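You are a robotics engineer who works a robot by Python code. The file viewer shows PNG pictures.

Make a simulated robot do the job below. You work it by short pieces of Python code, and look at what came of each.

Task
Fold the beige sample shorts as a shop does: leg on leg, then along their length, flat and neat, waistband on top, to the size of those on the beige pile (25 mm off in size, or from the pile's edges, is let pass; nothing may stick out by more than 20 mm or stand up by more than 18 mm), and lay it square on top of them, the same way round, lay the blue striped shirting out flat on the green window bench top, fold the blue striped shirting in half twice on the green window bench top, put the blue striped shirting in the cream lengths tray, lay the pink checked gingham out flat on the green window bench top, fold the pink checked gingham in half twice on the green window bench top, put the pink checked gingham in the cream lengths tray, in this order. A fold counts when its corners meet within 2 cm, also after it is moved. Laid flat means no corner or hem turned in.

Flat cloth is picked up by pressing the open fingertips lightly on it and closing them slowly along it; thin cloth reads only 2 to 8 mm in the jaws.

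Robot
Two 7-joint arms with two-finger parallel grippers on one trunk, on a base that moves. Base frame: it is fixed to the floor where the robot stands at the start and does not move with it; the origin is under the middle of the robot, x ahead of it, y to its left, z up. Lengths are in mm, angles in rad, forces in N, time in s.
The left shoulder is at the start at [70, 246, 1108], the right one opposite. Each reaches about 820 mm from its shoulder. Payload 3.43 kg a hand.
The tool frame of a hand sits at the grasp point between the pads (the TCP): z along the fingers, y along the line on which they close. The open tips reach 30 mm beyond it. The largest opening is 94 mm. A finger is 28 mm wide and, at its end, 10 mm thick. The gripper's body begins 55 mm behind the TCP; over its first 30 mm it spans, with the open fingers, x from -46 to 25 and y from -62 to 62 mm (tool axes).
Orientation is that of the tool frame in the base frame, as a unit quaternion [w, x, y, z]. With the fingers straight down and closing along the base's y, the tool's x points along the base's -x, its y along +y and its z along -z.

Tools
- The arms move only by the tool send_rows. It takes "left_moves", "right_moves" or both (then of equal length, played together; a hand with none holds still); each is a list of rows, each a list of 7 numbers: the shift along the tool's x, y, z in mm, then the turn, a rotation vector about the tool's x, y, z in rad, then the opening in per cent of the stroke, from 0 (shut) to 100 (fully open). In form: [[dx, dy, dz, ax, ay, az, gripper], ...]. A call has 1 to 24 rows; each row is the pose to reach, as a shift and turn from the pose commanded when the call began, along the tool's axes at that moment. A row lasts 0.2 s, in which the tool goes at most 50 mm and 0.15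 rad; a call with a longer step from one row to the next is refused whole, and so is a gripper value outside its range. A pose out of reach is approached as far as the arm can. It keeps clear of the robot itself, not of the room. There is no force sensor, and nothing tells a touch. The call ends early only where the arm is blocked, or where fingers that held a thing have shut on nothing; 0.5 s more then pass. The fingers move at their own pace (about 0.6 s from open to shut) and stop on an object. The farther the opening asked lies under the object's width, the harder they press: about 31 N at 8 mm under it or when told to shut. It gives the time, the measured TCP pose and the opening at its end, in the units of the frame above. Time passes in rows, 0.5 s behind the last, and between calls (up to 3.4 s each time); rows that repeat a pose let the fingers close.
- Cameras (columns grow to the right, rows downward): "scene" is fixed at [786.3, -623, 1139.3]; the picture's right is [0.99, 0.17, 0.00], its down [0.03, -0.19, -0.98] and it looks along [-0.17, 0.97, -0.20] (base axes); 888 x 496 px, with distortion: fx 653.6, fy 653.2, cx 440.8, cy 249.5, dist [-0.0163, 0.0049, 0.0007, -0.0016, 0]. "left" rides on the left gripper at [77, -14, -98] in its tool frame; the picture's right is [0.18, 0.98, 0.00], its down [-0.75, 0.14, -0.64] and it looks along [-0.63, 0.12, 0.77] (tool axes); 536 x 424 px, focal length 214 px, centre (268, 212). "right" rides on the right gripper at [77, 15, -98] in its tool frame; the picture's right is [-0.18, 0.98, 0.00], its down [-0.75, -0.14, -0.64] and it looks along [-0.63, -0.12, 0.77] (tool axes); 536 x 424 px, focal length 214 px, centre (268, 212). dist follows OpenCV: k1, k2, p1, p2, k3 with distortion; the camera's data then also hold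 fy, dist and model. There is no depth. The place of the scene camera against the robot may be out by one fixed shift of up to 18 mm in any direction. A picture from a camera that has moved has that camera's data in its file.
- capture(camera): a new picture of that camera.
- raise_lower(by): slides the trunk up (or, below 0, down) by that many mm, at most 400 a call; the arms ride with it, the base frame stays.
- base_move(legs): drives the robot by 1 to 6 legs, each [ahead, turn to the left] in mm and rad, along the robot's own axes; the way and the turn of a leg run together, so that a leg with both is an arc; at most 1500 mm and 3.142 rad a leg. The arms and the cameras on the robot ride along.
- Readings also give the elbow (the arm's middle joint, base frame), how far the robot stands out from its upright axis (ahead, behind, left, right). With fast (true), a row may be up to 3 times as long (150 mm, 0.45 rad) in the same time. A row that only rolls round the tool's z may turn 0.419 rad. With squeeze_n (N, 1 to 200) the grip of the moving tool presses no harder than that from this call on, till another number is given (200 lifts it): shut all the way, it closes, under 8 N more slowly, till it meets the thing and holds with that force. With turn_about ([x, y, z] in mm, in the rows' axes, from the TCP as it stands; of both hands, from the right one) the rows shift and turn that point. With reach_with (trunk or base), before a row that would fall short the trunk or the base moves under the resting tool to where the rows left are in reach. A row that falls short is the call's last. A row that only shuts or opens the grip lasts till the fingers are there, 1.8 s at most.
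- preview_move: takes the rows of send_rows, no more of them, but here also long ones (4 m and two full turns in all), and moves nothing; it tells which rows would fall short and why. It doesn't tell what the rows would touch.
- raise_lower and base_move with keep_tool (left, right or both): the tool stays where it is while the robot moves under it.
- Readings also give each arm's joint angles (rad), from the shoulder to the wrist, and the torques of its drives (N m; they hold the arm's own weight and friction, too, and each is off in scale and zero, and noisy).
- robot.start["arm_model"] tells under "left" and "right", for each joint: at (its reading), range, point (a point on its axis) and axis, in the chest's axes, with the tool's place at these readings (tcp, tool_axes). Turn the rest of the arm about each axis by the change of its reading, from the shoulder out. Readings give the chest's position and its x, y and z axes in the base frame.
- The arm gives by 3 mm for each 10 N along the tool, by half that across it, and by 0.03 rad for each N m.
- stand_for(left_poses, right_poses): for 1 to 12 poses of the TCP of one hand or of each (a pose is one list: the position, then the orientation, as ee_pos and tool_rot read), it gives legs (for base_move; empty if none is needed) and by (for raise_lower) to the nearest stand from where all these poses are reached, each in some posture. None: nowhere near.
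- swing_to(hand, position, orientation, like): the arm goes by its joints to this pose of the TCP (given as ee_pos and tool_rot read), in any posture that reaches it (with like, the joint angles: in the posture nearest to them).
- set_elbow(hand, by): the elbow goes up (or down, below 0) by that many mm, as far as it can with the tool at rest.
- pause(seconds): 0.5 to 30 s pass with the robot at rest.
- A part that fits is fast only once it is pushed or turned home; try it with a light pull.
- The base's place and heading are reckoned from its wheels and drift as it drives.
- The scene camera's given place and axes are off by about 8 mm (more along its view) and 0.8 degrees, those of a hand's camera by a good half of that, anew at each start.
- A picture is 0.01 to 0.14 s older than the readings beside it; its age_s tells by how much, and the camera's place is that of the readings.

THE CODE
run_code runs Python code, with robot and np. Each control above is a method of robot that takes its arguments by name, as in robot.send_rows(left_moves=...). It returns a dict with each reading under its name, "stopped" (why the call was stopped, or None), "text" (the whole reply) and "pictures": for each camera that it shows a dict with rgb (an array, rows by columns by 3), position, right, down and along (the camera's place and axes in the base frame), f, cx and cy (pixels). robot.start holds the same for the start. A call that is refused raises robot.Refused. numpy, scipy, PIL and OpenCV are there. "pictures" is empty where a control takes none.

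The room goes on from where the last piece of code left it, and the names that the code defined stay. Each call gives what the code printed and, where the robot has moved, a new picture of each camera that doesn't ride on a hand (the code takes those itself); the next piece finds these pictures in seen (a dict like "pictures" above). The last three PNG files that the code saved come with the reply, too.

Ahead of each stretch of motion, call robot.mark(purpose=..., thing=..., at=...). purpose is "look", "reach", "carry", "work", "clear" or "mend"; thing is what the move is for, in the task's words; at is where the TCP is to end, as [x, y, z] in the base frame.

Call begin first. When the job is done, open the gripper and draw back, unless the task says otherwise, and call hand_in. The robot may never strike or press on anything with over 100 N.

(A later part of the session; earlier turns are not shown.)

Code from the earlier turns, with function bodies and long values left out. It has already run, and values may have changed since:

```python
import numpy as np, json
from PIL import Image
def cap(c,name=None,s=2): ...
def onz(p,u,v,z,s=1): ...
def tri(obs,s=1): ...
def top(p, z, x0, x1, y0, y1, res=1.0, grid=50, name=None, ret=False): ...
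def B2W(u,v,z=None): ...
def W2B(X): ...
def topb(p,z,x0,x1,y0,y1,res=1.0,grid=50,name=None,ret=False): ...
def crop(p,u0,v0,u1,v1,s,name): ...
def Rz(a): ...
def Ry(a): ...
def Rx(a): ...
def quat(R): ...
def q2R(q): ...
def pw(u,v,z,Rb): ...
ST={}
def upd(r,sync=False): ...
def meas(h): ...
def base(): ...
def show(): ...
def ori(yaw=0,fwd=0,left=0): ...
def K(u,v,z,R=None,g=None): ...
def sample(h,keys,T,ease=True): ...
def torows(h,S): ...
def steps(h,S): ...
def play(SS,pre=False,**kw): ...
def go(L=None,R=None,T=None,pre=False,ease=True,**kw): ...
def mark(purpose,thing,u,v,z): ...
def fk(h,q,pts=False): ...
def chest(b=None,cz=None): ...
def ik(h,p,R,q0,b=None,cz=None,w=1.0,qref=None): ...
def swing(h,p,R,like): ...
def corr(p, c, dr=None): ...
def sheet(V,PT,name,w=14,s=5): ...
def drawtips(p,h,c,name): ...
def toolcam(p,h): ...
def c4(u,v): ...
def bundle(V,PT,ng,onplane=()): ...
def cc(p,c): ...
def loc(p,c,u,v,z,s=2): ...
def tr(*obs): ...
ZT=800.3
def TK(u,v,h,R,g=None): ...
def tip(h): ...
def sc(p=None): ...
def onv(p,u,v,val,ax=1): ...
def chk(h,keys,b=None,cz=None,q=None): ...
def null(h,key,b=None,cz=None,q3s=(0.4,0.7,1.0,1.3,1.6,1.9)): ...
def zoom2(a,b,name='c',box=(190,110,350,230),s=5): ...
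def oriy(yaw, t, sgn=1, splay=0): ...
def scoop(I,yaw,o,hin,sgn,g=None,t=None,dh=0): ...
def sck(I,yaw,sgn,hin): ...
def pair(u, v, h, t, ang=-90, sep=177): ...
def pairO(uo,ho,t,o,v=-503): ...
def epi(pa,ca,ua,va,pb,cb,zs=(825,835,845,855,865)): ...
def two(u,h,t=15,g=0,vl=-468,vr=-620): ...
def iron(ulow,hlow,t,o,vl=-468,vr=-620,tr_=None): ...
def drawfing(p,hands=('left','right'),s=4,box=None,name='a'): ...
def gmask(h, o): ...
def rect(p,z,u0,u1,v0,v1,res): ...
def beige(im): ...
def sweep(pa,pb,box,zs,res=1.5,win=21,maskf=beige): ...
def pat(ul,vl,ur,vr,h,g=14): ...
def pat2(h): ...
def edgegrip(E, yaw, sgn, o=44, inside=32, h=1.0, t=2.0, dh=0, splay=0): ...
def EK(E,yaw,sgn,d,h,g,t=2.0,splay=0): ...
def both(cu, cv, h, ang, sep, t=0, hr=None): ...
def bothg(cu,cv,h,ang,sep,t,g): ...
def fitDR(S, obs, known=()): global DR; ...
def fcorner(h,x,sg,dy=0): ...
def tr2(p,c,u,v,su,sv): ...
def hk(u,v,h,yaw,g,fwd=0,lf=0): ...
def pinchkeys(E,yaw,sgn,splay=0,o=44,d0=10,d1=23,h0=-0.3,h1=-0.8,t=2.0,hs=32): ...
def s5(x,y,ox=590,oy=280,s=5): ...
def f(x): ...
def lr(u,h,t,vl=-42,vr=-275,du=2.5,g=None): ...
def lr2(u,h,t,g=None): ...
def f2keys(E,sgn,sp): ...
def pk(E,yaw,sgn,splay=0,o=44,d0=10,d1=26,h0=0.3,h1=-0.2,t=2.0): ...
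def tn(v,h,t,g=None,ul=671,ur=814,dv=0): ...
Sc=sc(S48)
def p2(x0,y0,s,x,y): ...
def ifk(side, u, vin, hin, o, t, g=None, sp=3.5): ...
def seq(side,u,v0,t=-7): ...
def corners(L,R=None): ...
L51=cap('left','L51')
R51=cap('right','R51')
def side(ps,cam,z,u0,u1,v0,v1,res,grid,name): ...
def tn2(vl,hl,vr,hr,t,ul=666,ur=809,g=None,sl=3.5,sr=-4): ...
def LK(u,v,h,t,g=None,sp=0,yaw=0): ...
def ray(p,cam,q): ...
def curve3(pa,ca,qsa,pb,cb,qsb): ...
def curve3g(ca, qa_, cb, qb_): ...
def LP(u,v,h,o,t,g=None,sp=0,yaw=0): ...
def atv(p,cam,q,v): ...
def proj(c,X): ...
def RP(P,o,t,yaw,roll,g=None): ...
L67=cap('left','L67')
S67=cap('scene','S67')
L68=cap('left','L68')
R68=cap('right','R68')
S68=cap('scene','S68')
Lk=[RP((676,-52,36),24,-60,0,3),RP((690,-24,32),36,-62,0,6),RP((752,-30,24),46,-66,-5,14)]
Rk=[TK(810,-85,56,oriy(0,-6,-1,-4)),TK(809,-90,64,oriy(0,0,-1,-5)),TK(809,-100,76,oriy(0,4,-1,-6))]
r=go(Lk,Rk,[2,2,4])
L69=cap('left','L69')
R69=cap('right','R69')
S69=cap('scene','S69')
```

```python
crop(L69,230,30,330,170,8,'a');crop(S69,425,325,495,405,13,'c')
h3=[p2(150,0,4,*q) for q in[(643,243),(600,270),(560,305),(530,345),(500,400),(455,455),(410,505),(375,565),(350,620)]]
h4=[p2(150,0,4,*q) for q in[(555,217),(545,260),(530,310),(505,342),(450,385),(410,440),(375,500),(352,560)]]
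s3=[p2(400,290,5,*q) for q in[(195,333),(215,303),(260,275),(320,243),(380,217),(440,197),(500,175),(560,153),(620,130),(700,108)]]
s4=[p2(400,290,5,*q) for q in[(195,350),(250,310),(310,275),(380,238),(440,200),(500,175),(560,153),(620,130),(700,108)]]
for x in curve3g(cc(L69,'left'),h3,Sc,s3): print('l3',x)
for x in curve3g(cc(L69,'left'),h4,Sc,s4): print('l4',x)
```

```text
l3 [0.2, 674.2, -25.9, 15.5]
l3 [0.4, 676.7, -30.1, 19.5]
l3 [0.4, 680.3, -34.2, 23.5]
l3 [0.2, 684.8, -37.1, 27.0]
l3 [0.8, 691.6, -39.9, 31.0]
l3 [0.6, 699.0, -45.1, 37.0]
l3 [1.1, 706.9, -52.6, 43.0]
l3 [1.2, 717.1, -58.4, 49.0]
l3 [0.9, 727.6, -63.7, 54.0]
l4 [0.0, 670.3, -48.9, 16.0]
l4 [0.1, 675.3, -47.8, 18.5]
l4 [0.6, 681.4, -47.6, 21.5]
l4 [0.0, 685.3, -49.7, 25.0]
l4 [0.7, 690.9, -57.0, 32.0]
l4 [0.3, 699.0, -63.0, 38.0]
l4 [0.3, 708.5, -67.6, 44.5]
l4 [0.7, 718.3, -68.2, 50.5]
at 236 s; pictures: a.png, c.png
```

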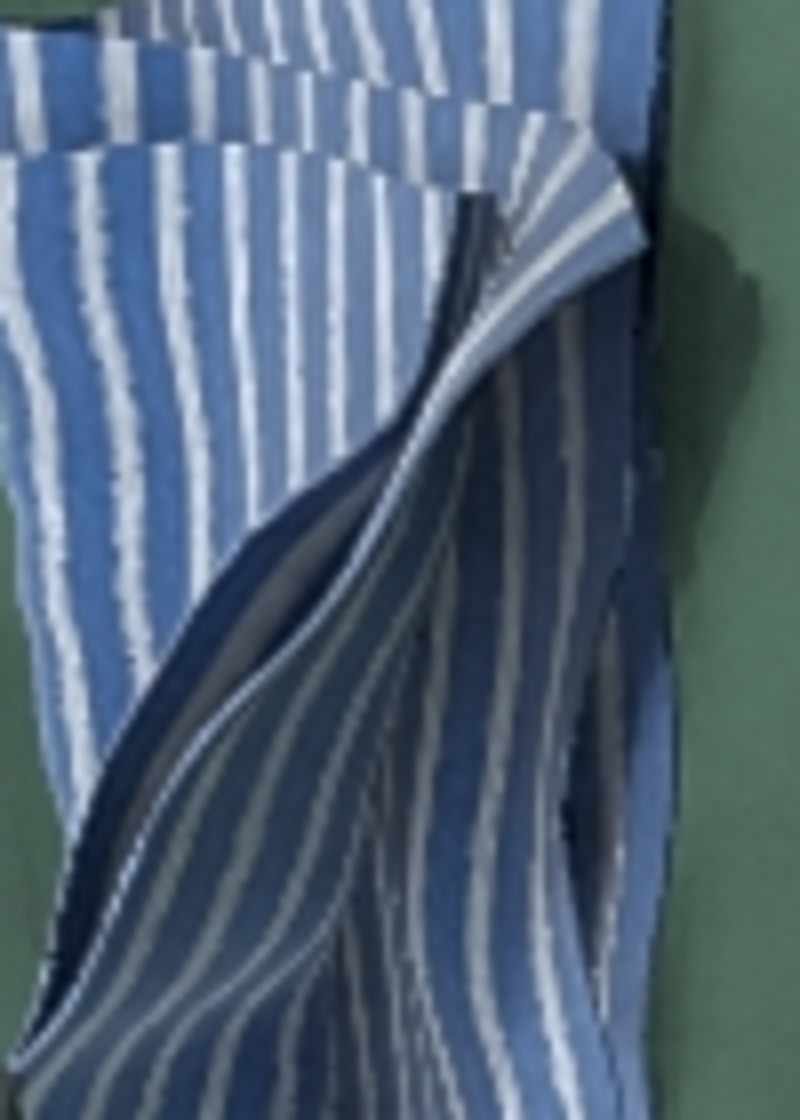

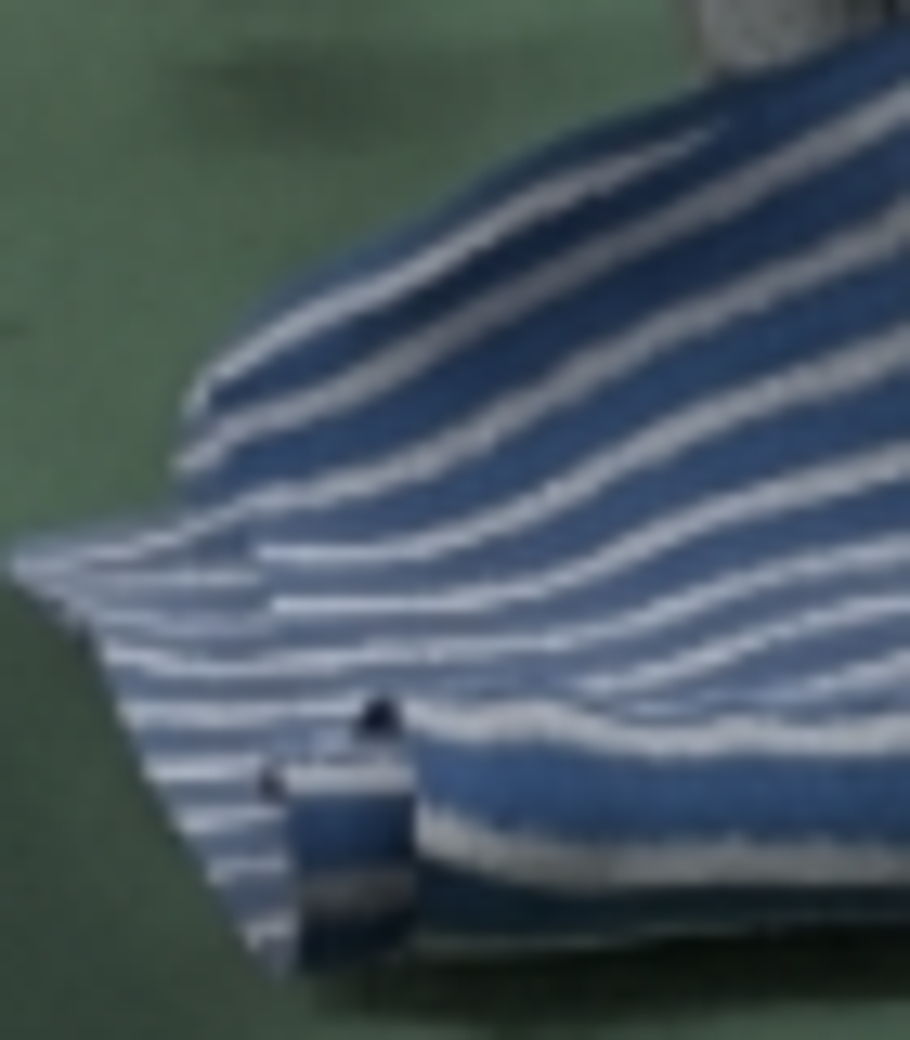

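```python
def frame(z,y):
    z=np.array(z,float);z/=np.linalg.norm(z);y=np.array(y,float);y-=z*(y@z);y/=np.linalg.norm(y)
    return np.column_stack([np.cross(y,z),y,z])
Rw=frame((0.22,-0.42,-0.88),(0.47,0.86,-0.2));E=np.array([704,-56,41.]);print(Rw.round(2).T)
Rm=frame((0.08,-0.68,-0.72),(0.36,0.7,-0.6))
Lk=[TK(722,-24,58,Rm,42),TK(*(E-16*Rw[:,2]),Rw,38),TK(*(E+18*Rw[:,2]),Rw,38)]
r=go(Lk,None,[3,3,3],pre=True);print(r['text'][:300]);assert 'short' not in r['text']
r=go(Lk,None,[3,3,3])
L70=cap('left','L70'); S70=cap('scene','S70')
crop(S70,400,290,610,410,5,'c');crop(L70,130,40,410,280,4,'a');crop(L70,220,130,320,240,9,'b')
```

```text
[[-0.84  0.37 -0.39]
 [ 0.49  0.83 -0.27]
 [ 0.22 -0.42 -0.88]]
rows 9 {'left': [17.847, 0.163]}
left hand would fall short: row 6 (row 6: joint 4 at its end (1 is at the shoulder); short by 10.0 mm and 0.052 rad; another posture of the arm reaches the last pose; with reach_with the robot looks for a place from which the rows are in reach)
left hand would fall short: row 6 (row 6: joint 4 at its end (1 is at the shoulder); short by 10.0 mm and 0.052 rad; another posture of the arm reaches the last pose; with reach_with the robot looks for a place from which the rows are in reach)
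Traceback (most recent call last):
  File "code133", line 7, in <module>
    r=go(Lk,None,[3,3,3],pre=True);print(r['text'][:300]);assert 'short' not in r['text']
                                                                 ^^^^^^^^^^^^^^^^^^^^^^^^
AssertionError
at 236 s; pictures: scene
```

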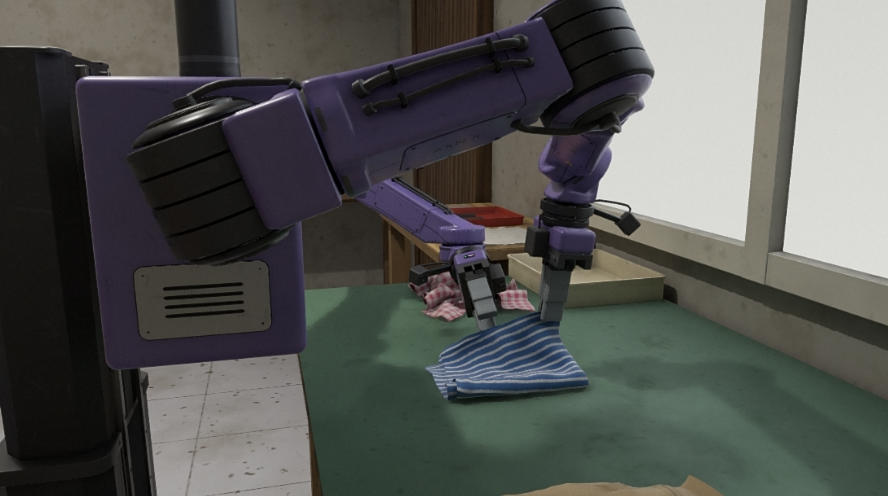

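```python
Rw=frame((0.06,-0.5,-0.86),(0.45,0.8,-0.35));E=np.array([706,-57,42.]);print(Rw.round(2).T)
Rm=frame((0.0,-0.72,-0.7),(0.33,0.68,-0.65))
Lk=[TK(724,-24,58,Rm,42),TK(*(E-16*Rw[:,2]),Rw,36),TK(*(E+17*Rw[:,2]),Rw,36)]
r=go(Lk,None,[3,3,3],pre=True);print(r['text'][:300]);assert 'short' not in r['text']
r=go(Lk,None,[3,3,3])
L70=cap('left','L70'); S70=cap('scene','S70')
crop(S70,400,290,610,410,5,'c');crop(L70,130,40,410,280,4,'a');crop(L70,220,130,320,240,9,'b')
```

```text
[[-0.88  0.37 -0.28]
 [ 0.46  0.78 -0.42]
 [ 0.06 -0.5  -0.86]]
rows 9 {'left': [15.926, 0.133]}
every row is in reach
every row is in reach
rows 9 {'left': [15.926, 0.133]}
t 238.2 stopped None base [ 3.465e+02 -1.563e+02 -3.000e-01] chest z 1103.4
left [704.7 -50.3 853.4] err [-0.5  0.2 -0.1] rot err [-0.1 -0.1  0.2] open 36.5 q [1.84, 1.11, 0.99, 2.37, -1.37, -0.85, 0.94] elbow [ 567.  336. 1128.]
right [ 811.7 -101.7  906.1] err [-0.4  0.4  0. ] rot err [-0.  -0.1 -0.1] open 2.4 q [1.9, 0.1, 1.16, 1.45, -0.63, -1.47, -1.55] elbow [ 693. -407. 1186.]
at 238 s; pictures: scene, c.png, a.png, b.png
```

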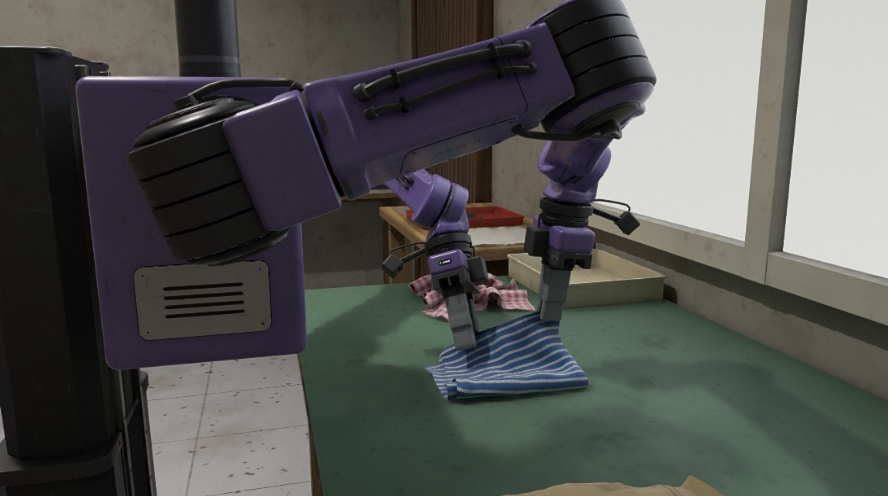

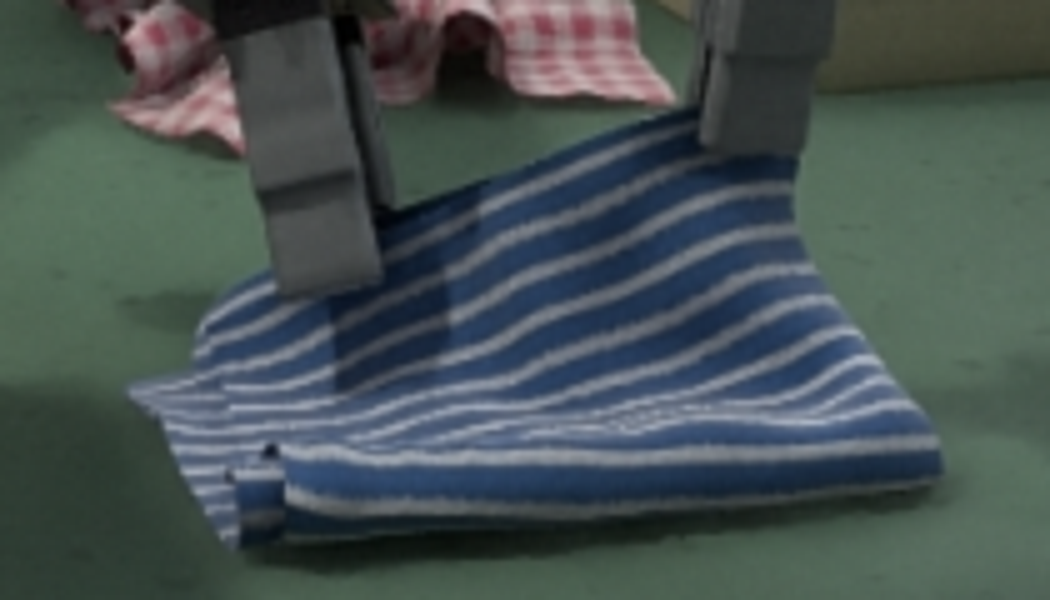

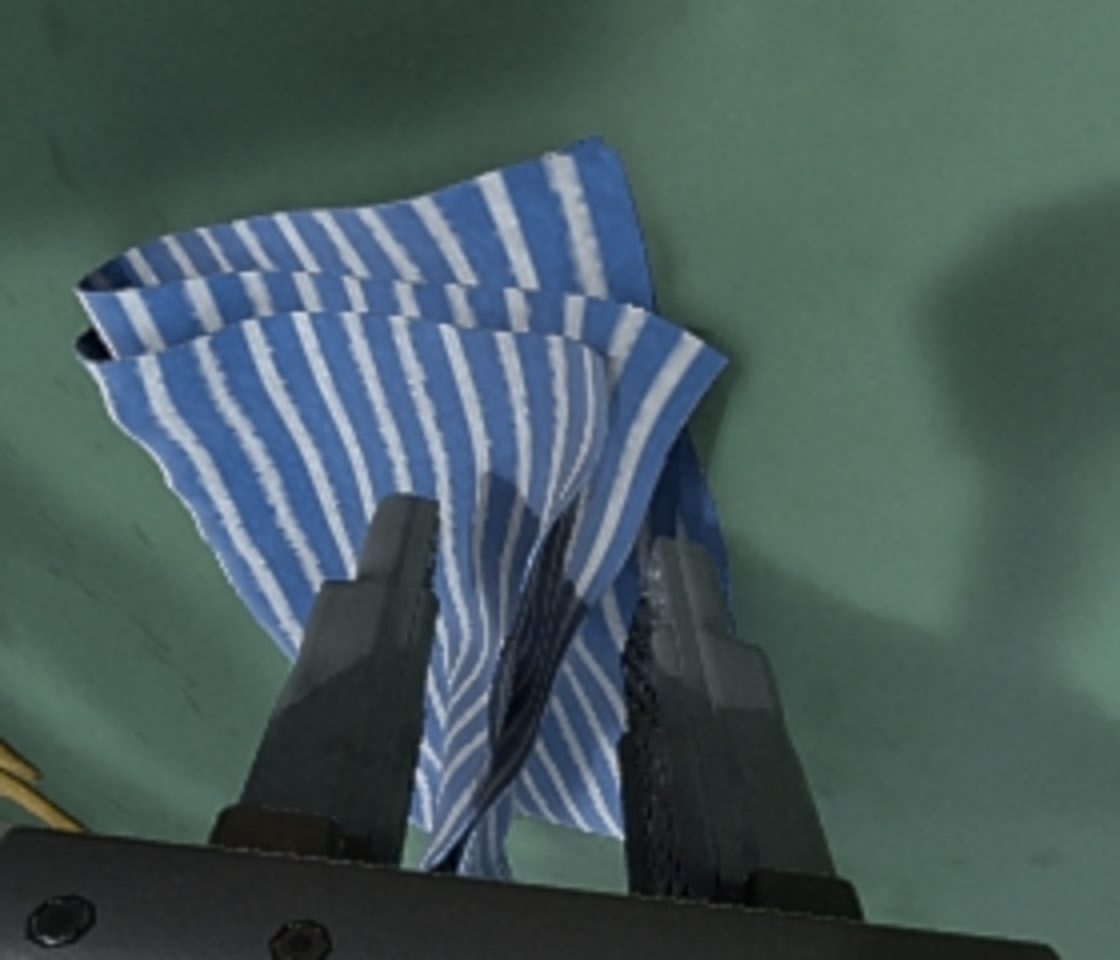

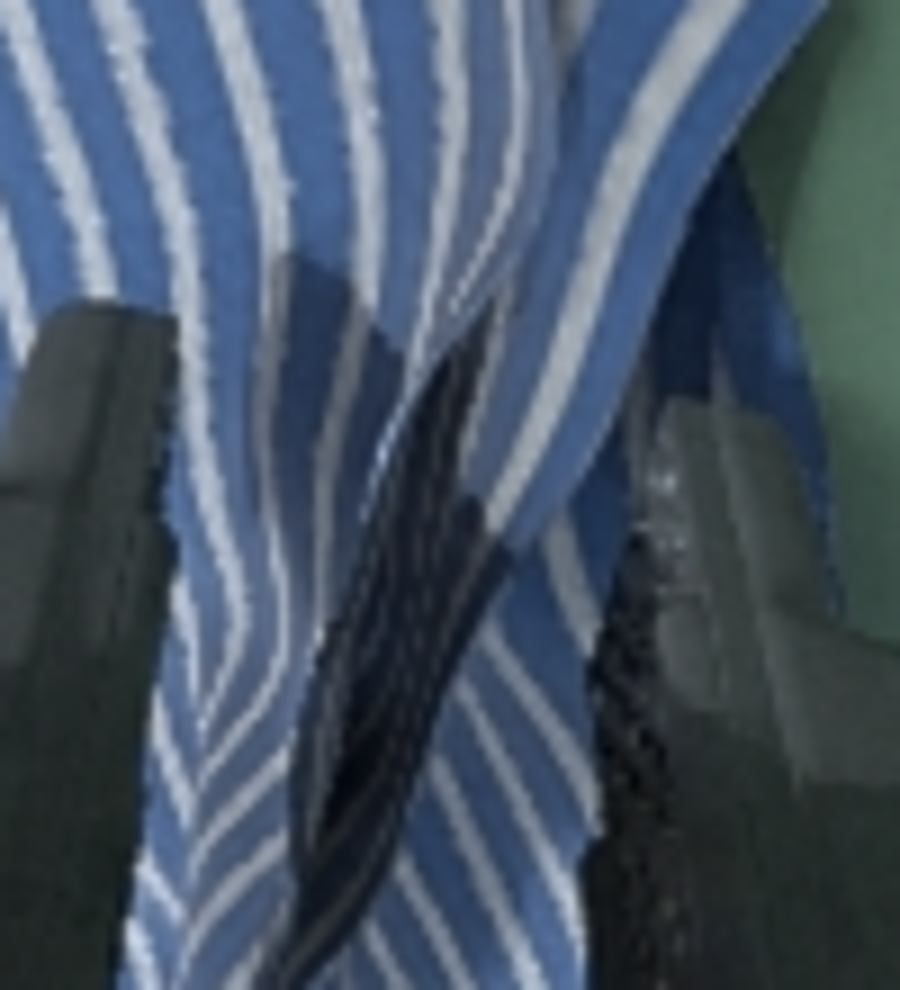

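```python
g3=[p2(130,40,4,*q) for q in[(727,360),(690,410),(660,470),(635,535),(600,585),(570,635),(545,700),(525,755),(490,800)]]
g4=[p2(130,40,4,*q) for q in[(607,360),(605,420),(585,480),(550,530),(525,590),(505,645),(490,700),(490,760)]]
p,R=meas('left');t0=p+30*R[:,2]-[0,0,ZT]
for nm,a,b in(('l3',g3,h3),('l4',g4,h4)):
    for x in curve3g(cc(L70,'left'),a,cc(L69,'left'),b): print(nm,x,((np.array(x[1:])-t0)@R).round(1))
```

```text
l3 [1.2, 673.2, -29.6, 13.0] [46.8 18.5 -7.8]
l3 [0.1, 677.6, -33.9, 18.5] [ 39.8  14.8 -10.1]
l3 [0.2, 683.4, -37.2, 25.0] [ 31.6  12.2 -13.7]
l3 [0.2, 691.3, -40.7, 30.5] [ 21.8  10.8 -16.2]
l3 [0.1, 698.1, -46.6, 35.0] [ 12.3   7.5 -16.7]
l3 [0.0, 704.5, -51.3, 40.5] [  3.3   4.4 -18.6]
l3 [0.0, 713.6, -55.4, 47.5] [ -8.2   2.5 -22. ]
l3 [0.3, 723.6, -60.4, 52.5] [-20.3   1.1 -23.2]
l3 [12.9, 745.1, -78.1, 51.0] [-45.5  -2.2 -11.6]
l4 [0.4, 669.9, -46.0, 17.5] [42.4  2.3 -3.7]
l4 [0.1, 678.2, -47.4, 20.0] [33.8  4.  -4.6]
l4 [0.0, 685.6, -50.7, 25.0] [24.6  2.7 -6.8]
l4 [0.0, 690.2, -55.0, 32.0] [ 17.   -1.5 -10.4]
l4 [0.2, 697.6, -58.8, 38.5] [  7.2  -3.8 -13.6]
l4 [0.2, 705.5, -62.6, 44.0] [ -2.7  -5.4 -15.9]
l4 [0.1, 714.6, -66.4, 49.0] [-13.6  -6.3 -17.7]
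l4 [13.4, 732.7, -73.8, 49.5] [-32.5  -3.9 -13.3]
at 238 s; pictures: none, as the robot has not moved
```

```python
P0=E+17*Rw[:,2]
Lk=[TK(*(P0+1.5*Rw[:,1]+1*Rw[:,2]),Rw,16),TK(*(P0+[0,1,3]),Rw,0)]
r=go(Lk,None,[2,2],ease=False)
print(ST['left_opening'])
k=[(TK(700,-80,58,oriy(-12,-30,1,5)),TK(809,-103,78,oriy(0,-2,-1,-7))),(TK(697,-116,80,oriy(-2,-28,1,5)),TK(811,-110,80,oriy(0,-8,-1,-8)))]
r=go([a for a,b in k],[b for a,b in k],[3,3],pre=True);print(r['text'][:300])
for a,b in k: print(np.linalg.norm((a[0]+30*a[1][:,2])-(b[0]+30*b[1][:,2])))
print(np.linalg.norm(tip('left')-tip('right')))
L71=cap('left','L71'); S71=cap('scene','S71')
crop(S71,400,290,610,410,5,'c');crop(L71,130,40,410,280,4,'a')
```

```text
rows 4 {'left': [2.285, 0.0]}
t 239.8 stopped None base [ 3.465e+02 -1.563e+02 -3.000e-01] chest z 1102.5
left [705.3 -48.9 857. ] err [0.1 0.6 0.5] rot err [-0.1 -0.1  0.2] open 2.4 q [1.83, 1.13, 1.02, 2.37, -1.35, -0.88, 0.93] elbow [ 563.  338. 1125.]
right [ 811.7 -101.8  906.1] err [-0.5  0.3  0. ] rot err [-0.  -0.1 -0.1] open 2.4 q [1.9, 0.1, 1.16, 1.45, -0.63, -1.47, -1.55] elbow [ 693. -407. 1185.]
2.4
rows 6 {'left': [17.41, 0.12], 'right': [2.156, 0.04]}
every row is in reach
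every row is in reach
113.18127053536729
114.15778554264269
116.6168512694456
at 240 s; pictures: scene, S71.png, c.png, a.png
```

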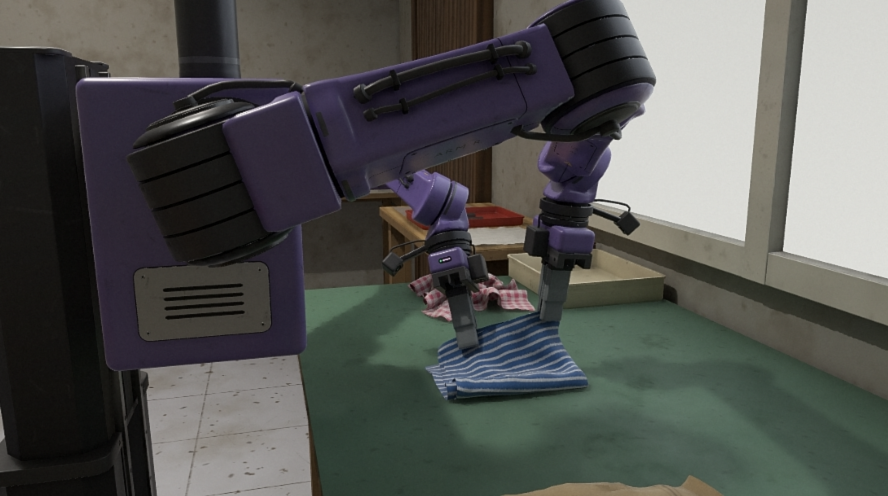

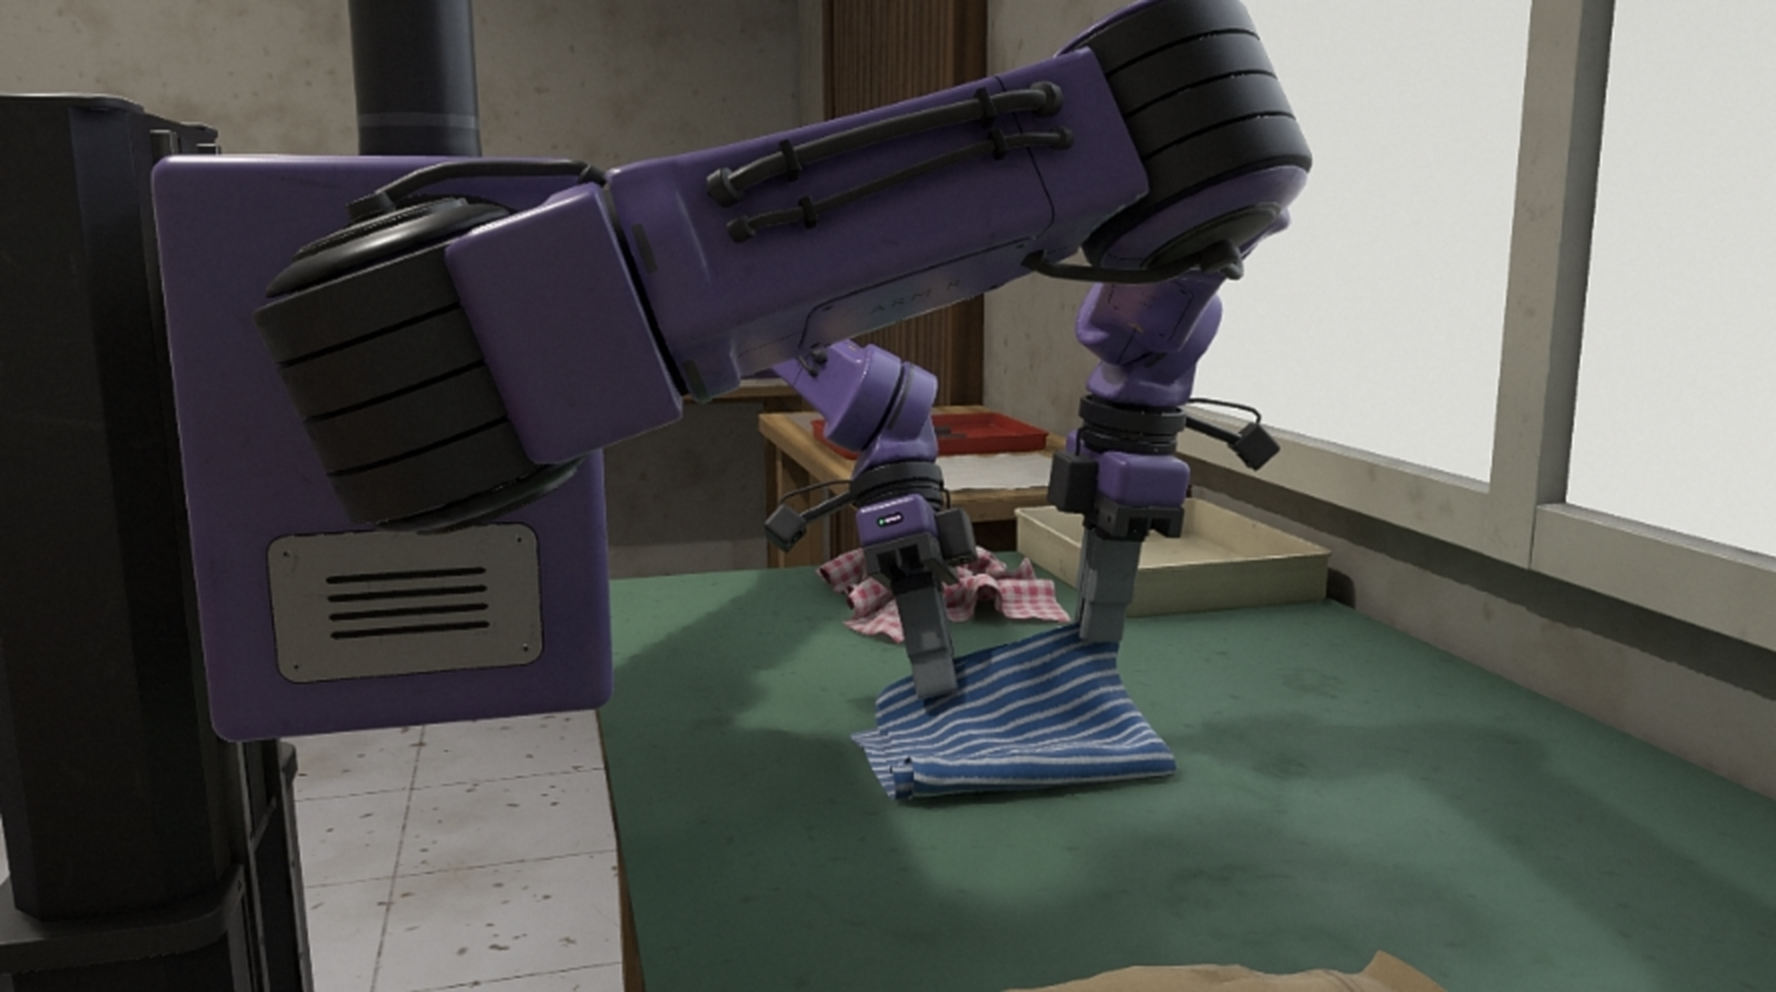

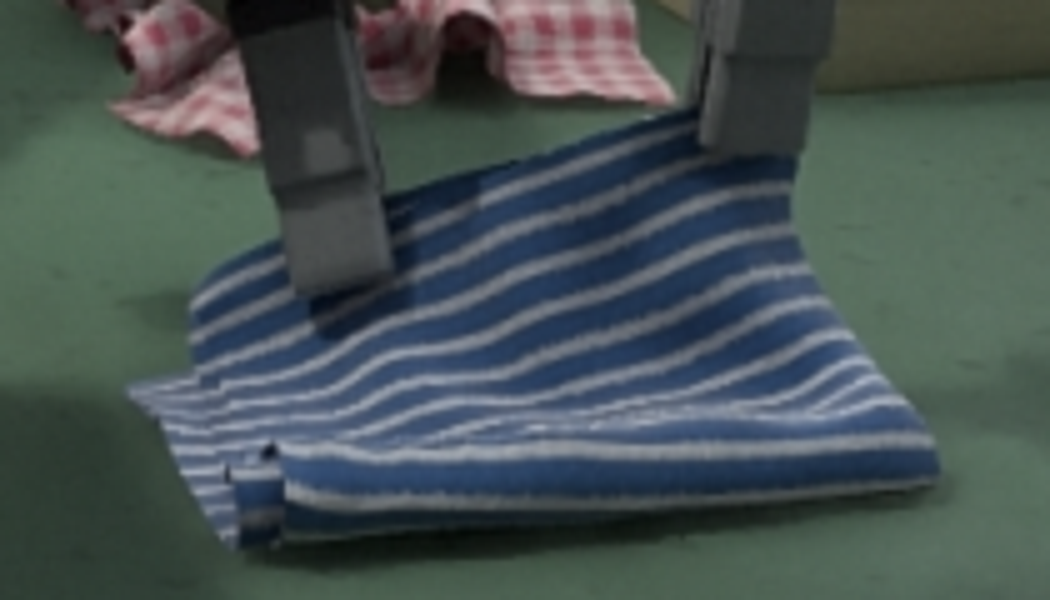

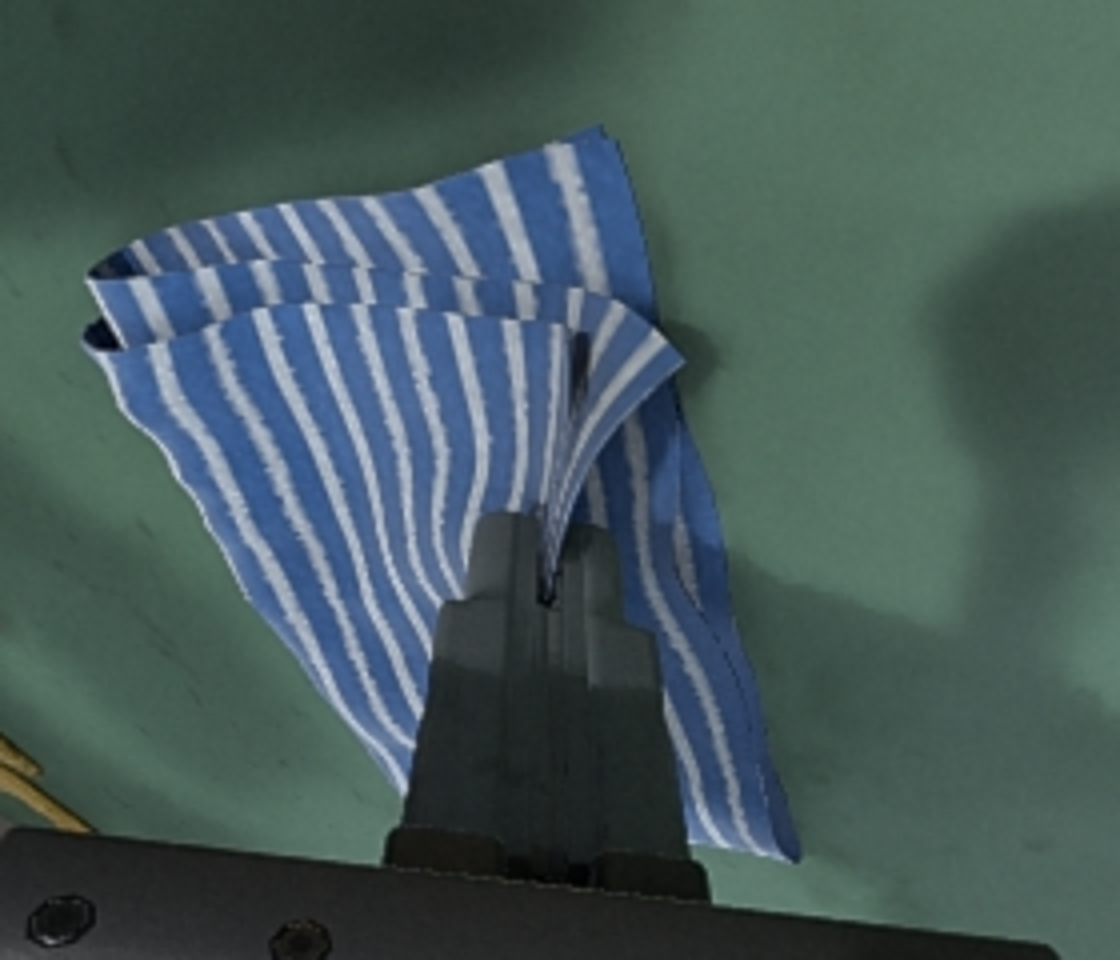

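```python
k=[(TK(702,-80,58,oriy(-14,-34,1,2)),TK(811,-103,78,oriy(0,0,-1,-7))),(TK(700,-122,84,oriy(-2,-40,1,-4)),TK(815,-114,84,oriy(0,-4,-1,-9)))]
r=go([a for a,b in k],[b for a,b in k],[3,3],pre=True);print(r['text'][:300]);assert 'short' not in r['text']
mark('mend','blue striped shirting',700,-103,ZT+107)
r=go([a for a,b in k],[b for a,b in k],[3,3])
L72=cap('left','L72'); R72=cap('right','R72'); S72=cap('scene','S72')
crop(S72,400,290,610,410,5,'c');crop(L72,170,40,450,280,4,'a');crop(R72,150,80,410,280,4,'b')
```

```text
rows 6 {'left': [18.612, 0.125], 'right': [5.014, 0.03]}
every row is in reach
every row is in reach
rows 6 {'left': [18.612, 0.125], 'right': [5.014, 0.03]}
t 241.5 stopped None base [ 3.465e+02 -1.563e+02 -3.000e-01] chest z 1102.7
left [ 702.9 -103.   907.4] err [ 0.2 -0.1  0.2] rot err [-0.  0. -0.] open 2.4 q [1.86, 0.99, 1.11, 2.28, -0.92, -0.82, 1.16] elbow [ 593.  316. 1142.]
right [ 819.3 -111.7  913.5] err [-0.4  0.2 -0.4] rot err [-0.2  0.1 -0.1] open 2.4 q [1.92, 0.01, 1.12, 1.31, -0.48, -1.67, -1.52] elbow [ 690. -381. 1189.]
at 242 s; pictures: scene, c.png, a.png, b.png
```

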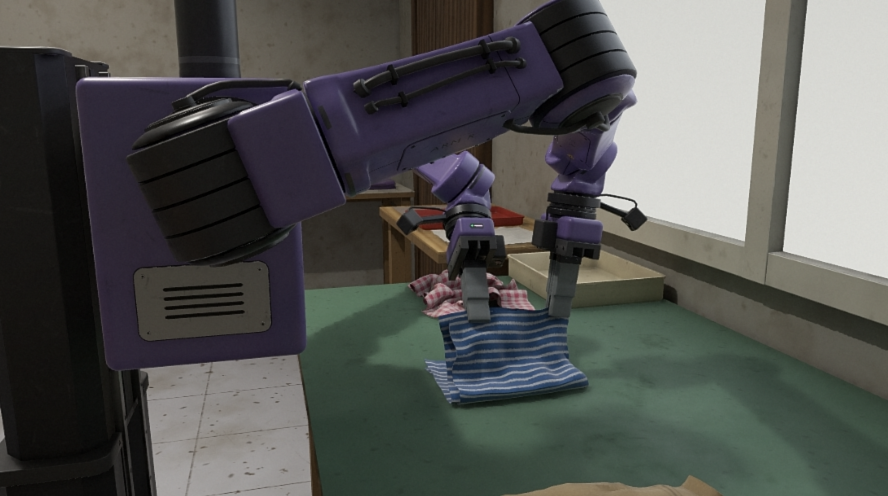

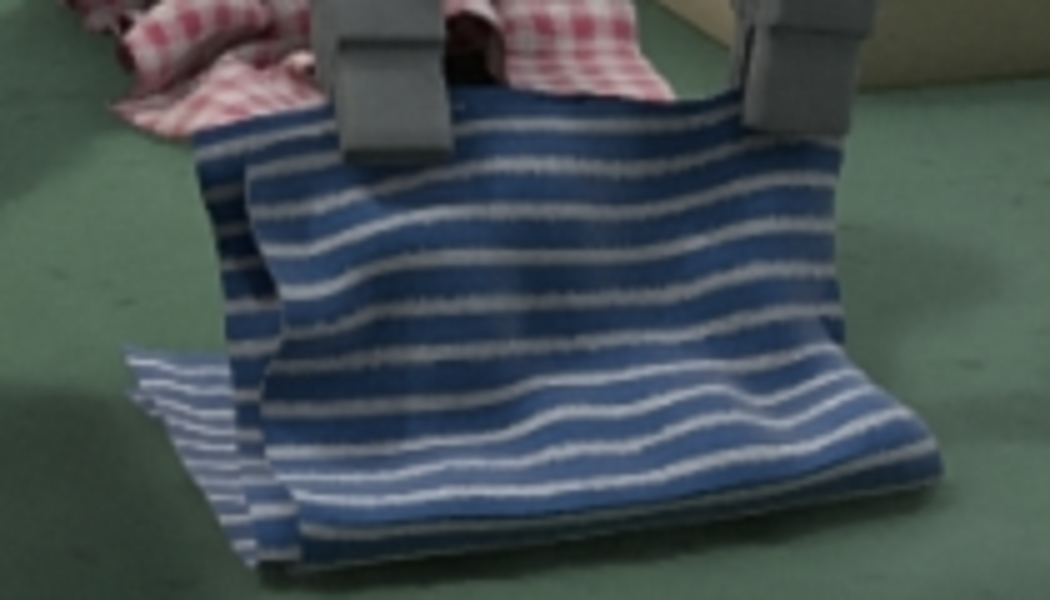

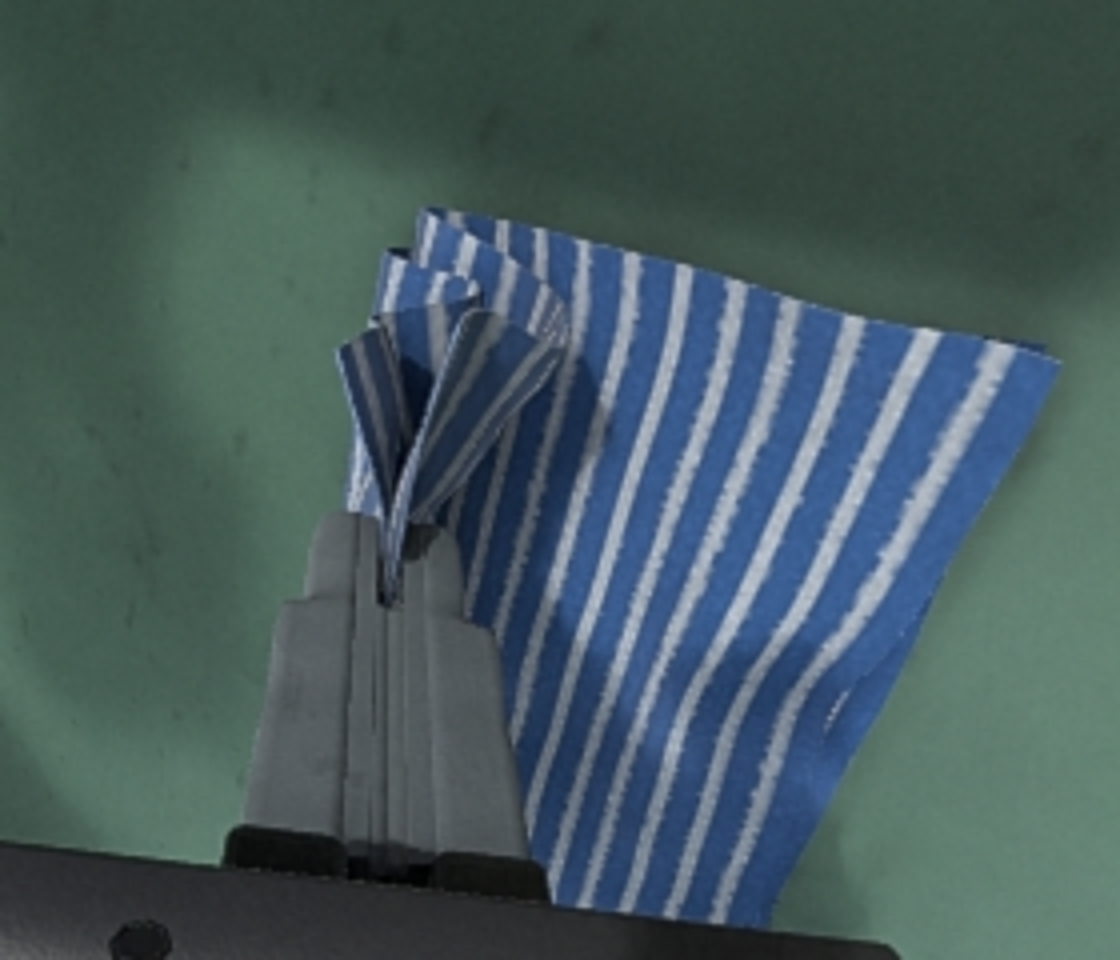

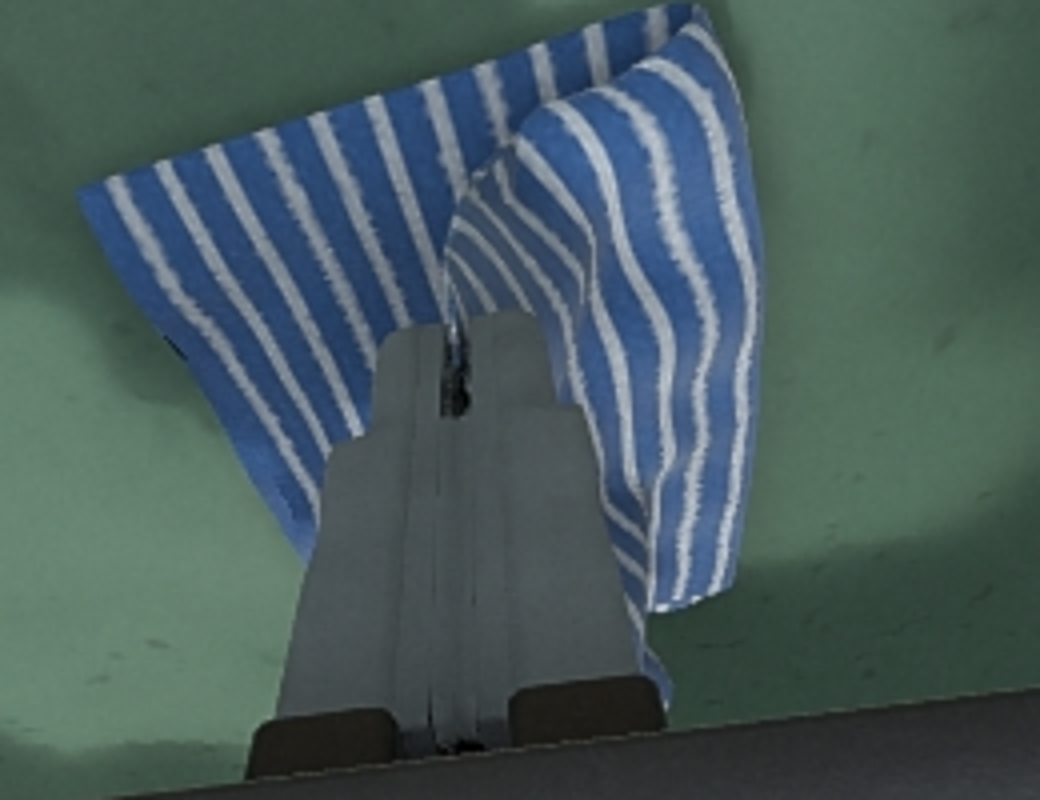

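```python
print('B1',loc(L72,'left',*p2(170,40,4,1045,345),ZT+1),'B2',tr2(L72,'left',*p2(170,40,4,1062,362),400+126/5-.5,290+348/5-.5),'hem',[loc(L72,'left',*p2(170,40,4,*q),ZT+2).tolist() for q in[(940,585),(880,710),(790,880)]],'far',loc(R72,'right',*p2(150,80,4,78,190),ZT+3))
print('apex',loc(L72,'left',*p2(170,40,4,420,212),ZT+8),loc(R72,'right',*p2(150,80,4,708,12),ZT+8))
k=[(TK(700,-102,62,oriy(0,-44,1,-5)),TK(816,-94,62,oriy(0,-9,-1,-9))),(TK(700,-86,40,oriy(1,-48,1,-6)),TK(816,-77,40,oriy(0,-14,-1,-9)))]
r=go([a for a,b in k],[b for a,b in k],[2,3],pre=True);print(r['text'][:300]);assert 'short' not in r['text']
mark('work','blue striped shirting',700,-64,ZT+60)
r=go([a for a,b in k],[b for a,b in k],[2,3])
L73=cap('left','L73'); R73=cap('right','R73'); S73=cap('scene','S73')
crop(S73,400,290,610,410,5,'c');crop(L73,170,40,450,280,4,'a');crop(R73,150,80,410,280,4,'b')
```

```text
B1 [645.3 -50.  801.3] B2 (array([644.3, -45.8, 813.1]), [1.8, 1.8]) hem [[690.3, -45.3, 802.3], [720.3, -43.1, 802.3], [772.6, -41.0, 802.3]] far [825.9 -36.5 803.3]
apex [ 649.5 -183.2  808.3] [ 833.4 -171.3  808.3]
rows 5 {'left': [16.605, 0.039], 'right': [16.58, 0.046]}
every row is in reach
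every row is in reach
rows 5 {'left': [16.605, 0.039], 'right': [16.58, 0.046]}
t 243.1 stopped None base [ 3.465e+02 -1.563e+02 -3.000e-01] chest z 1102.7
left [703.3 -63.2 861. ] err [0.6 0.6 0.7] rot err [ 0.2 -0.   0.1] open 2.4 q [1.67, 1.18, 1.08, 2.25, -0.84, -0.74, 0.78] elbow [ 553.  345. 1103.]
right [820.  -69.4 868.8] err [-0.7  0.4 -0.3] rot err [-0.2  0.2 -0.3] open 2.4 q [1.8, -0.3, 1.02, 0.96, -0.4, -1.84, -1.46] elbow [ 680. -296. 1149.]
at 243 s; pictures: scene, c.png, a.png, b.png
```

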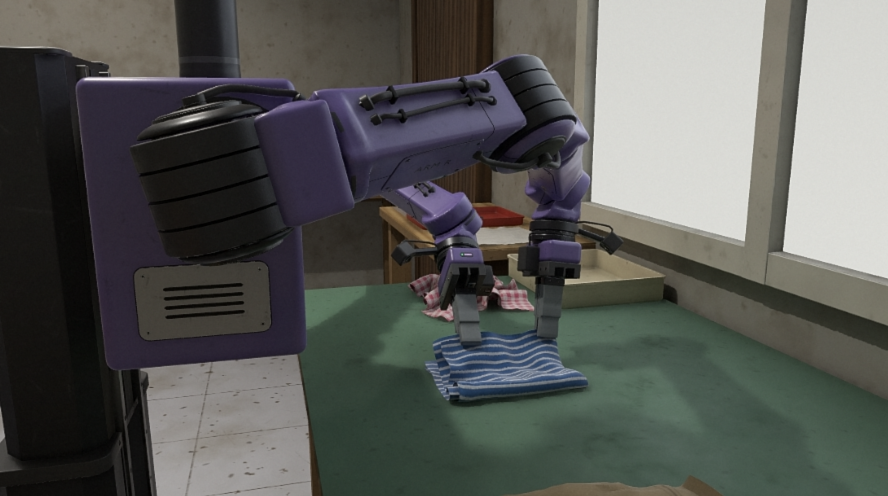

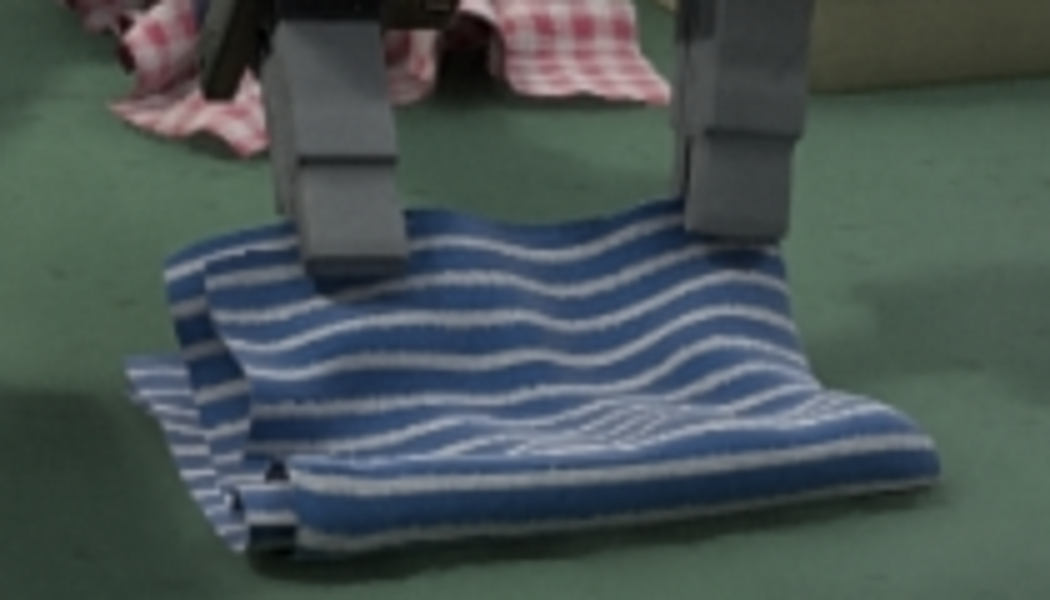

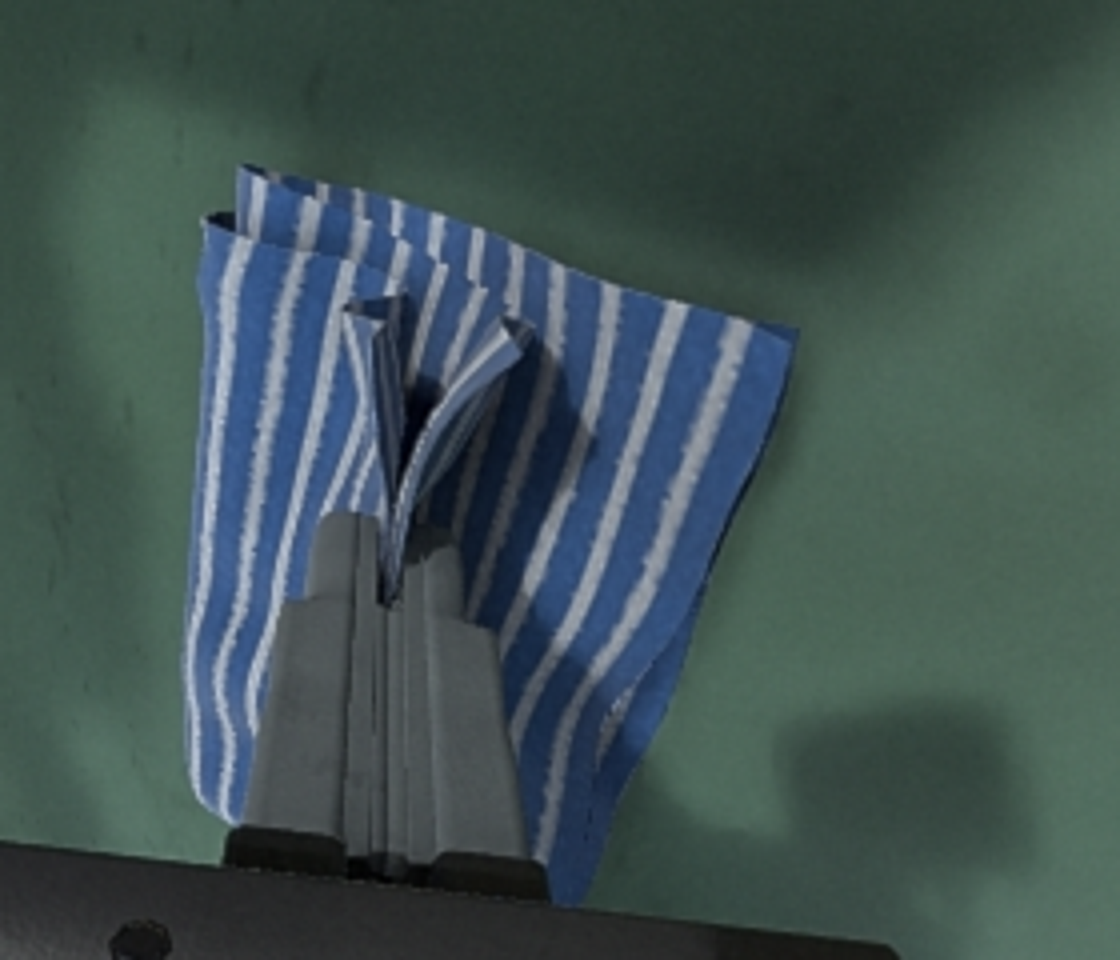

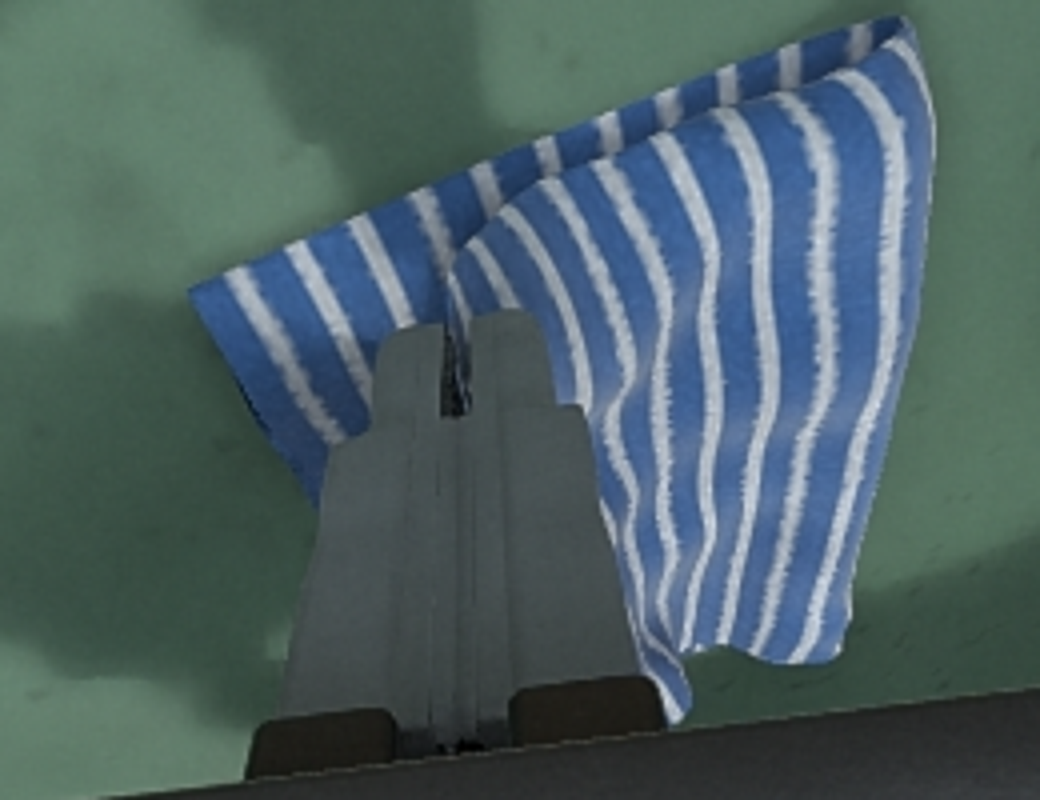

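```python
print('apex',loc(L73,'left',*p2(170,40,4,240,168),ZT+8),loc(R73,'right',*p2(150,80,4,908,20),ZT+8),'B',loc(L73,'left',*p2(170,40,4,798,330),ZT+1),loc(R73,'right',*p2(150,80,4,188,290),ZT+3))
side((L51,L72,L73),'left',ZT+6,630,690,-200,-20,0.16,10,'a')
side((R51,R72,R73),'right',ZT+6,790,850,-200,-20,0.16,10,'b')
Image.open('a.png').save('d.png');crop(S73,415,330,475,410,12,'c')
```

```text
apex [ 649.1 -185.2  808.3] [ 835.6 -166.7  808.3] B [645.1 -48.9 801.3] [826.6 -36.3 803.3]
at 243 s; pictures: b.png, d.png, c.png
```

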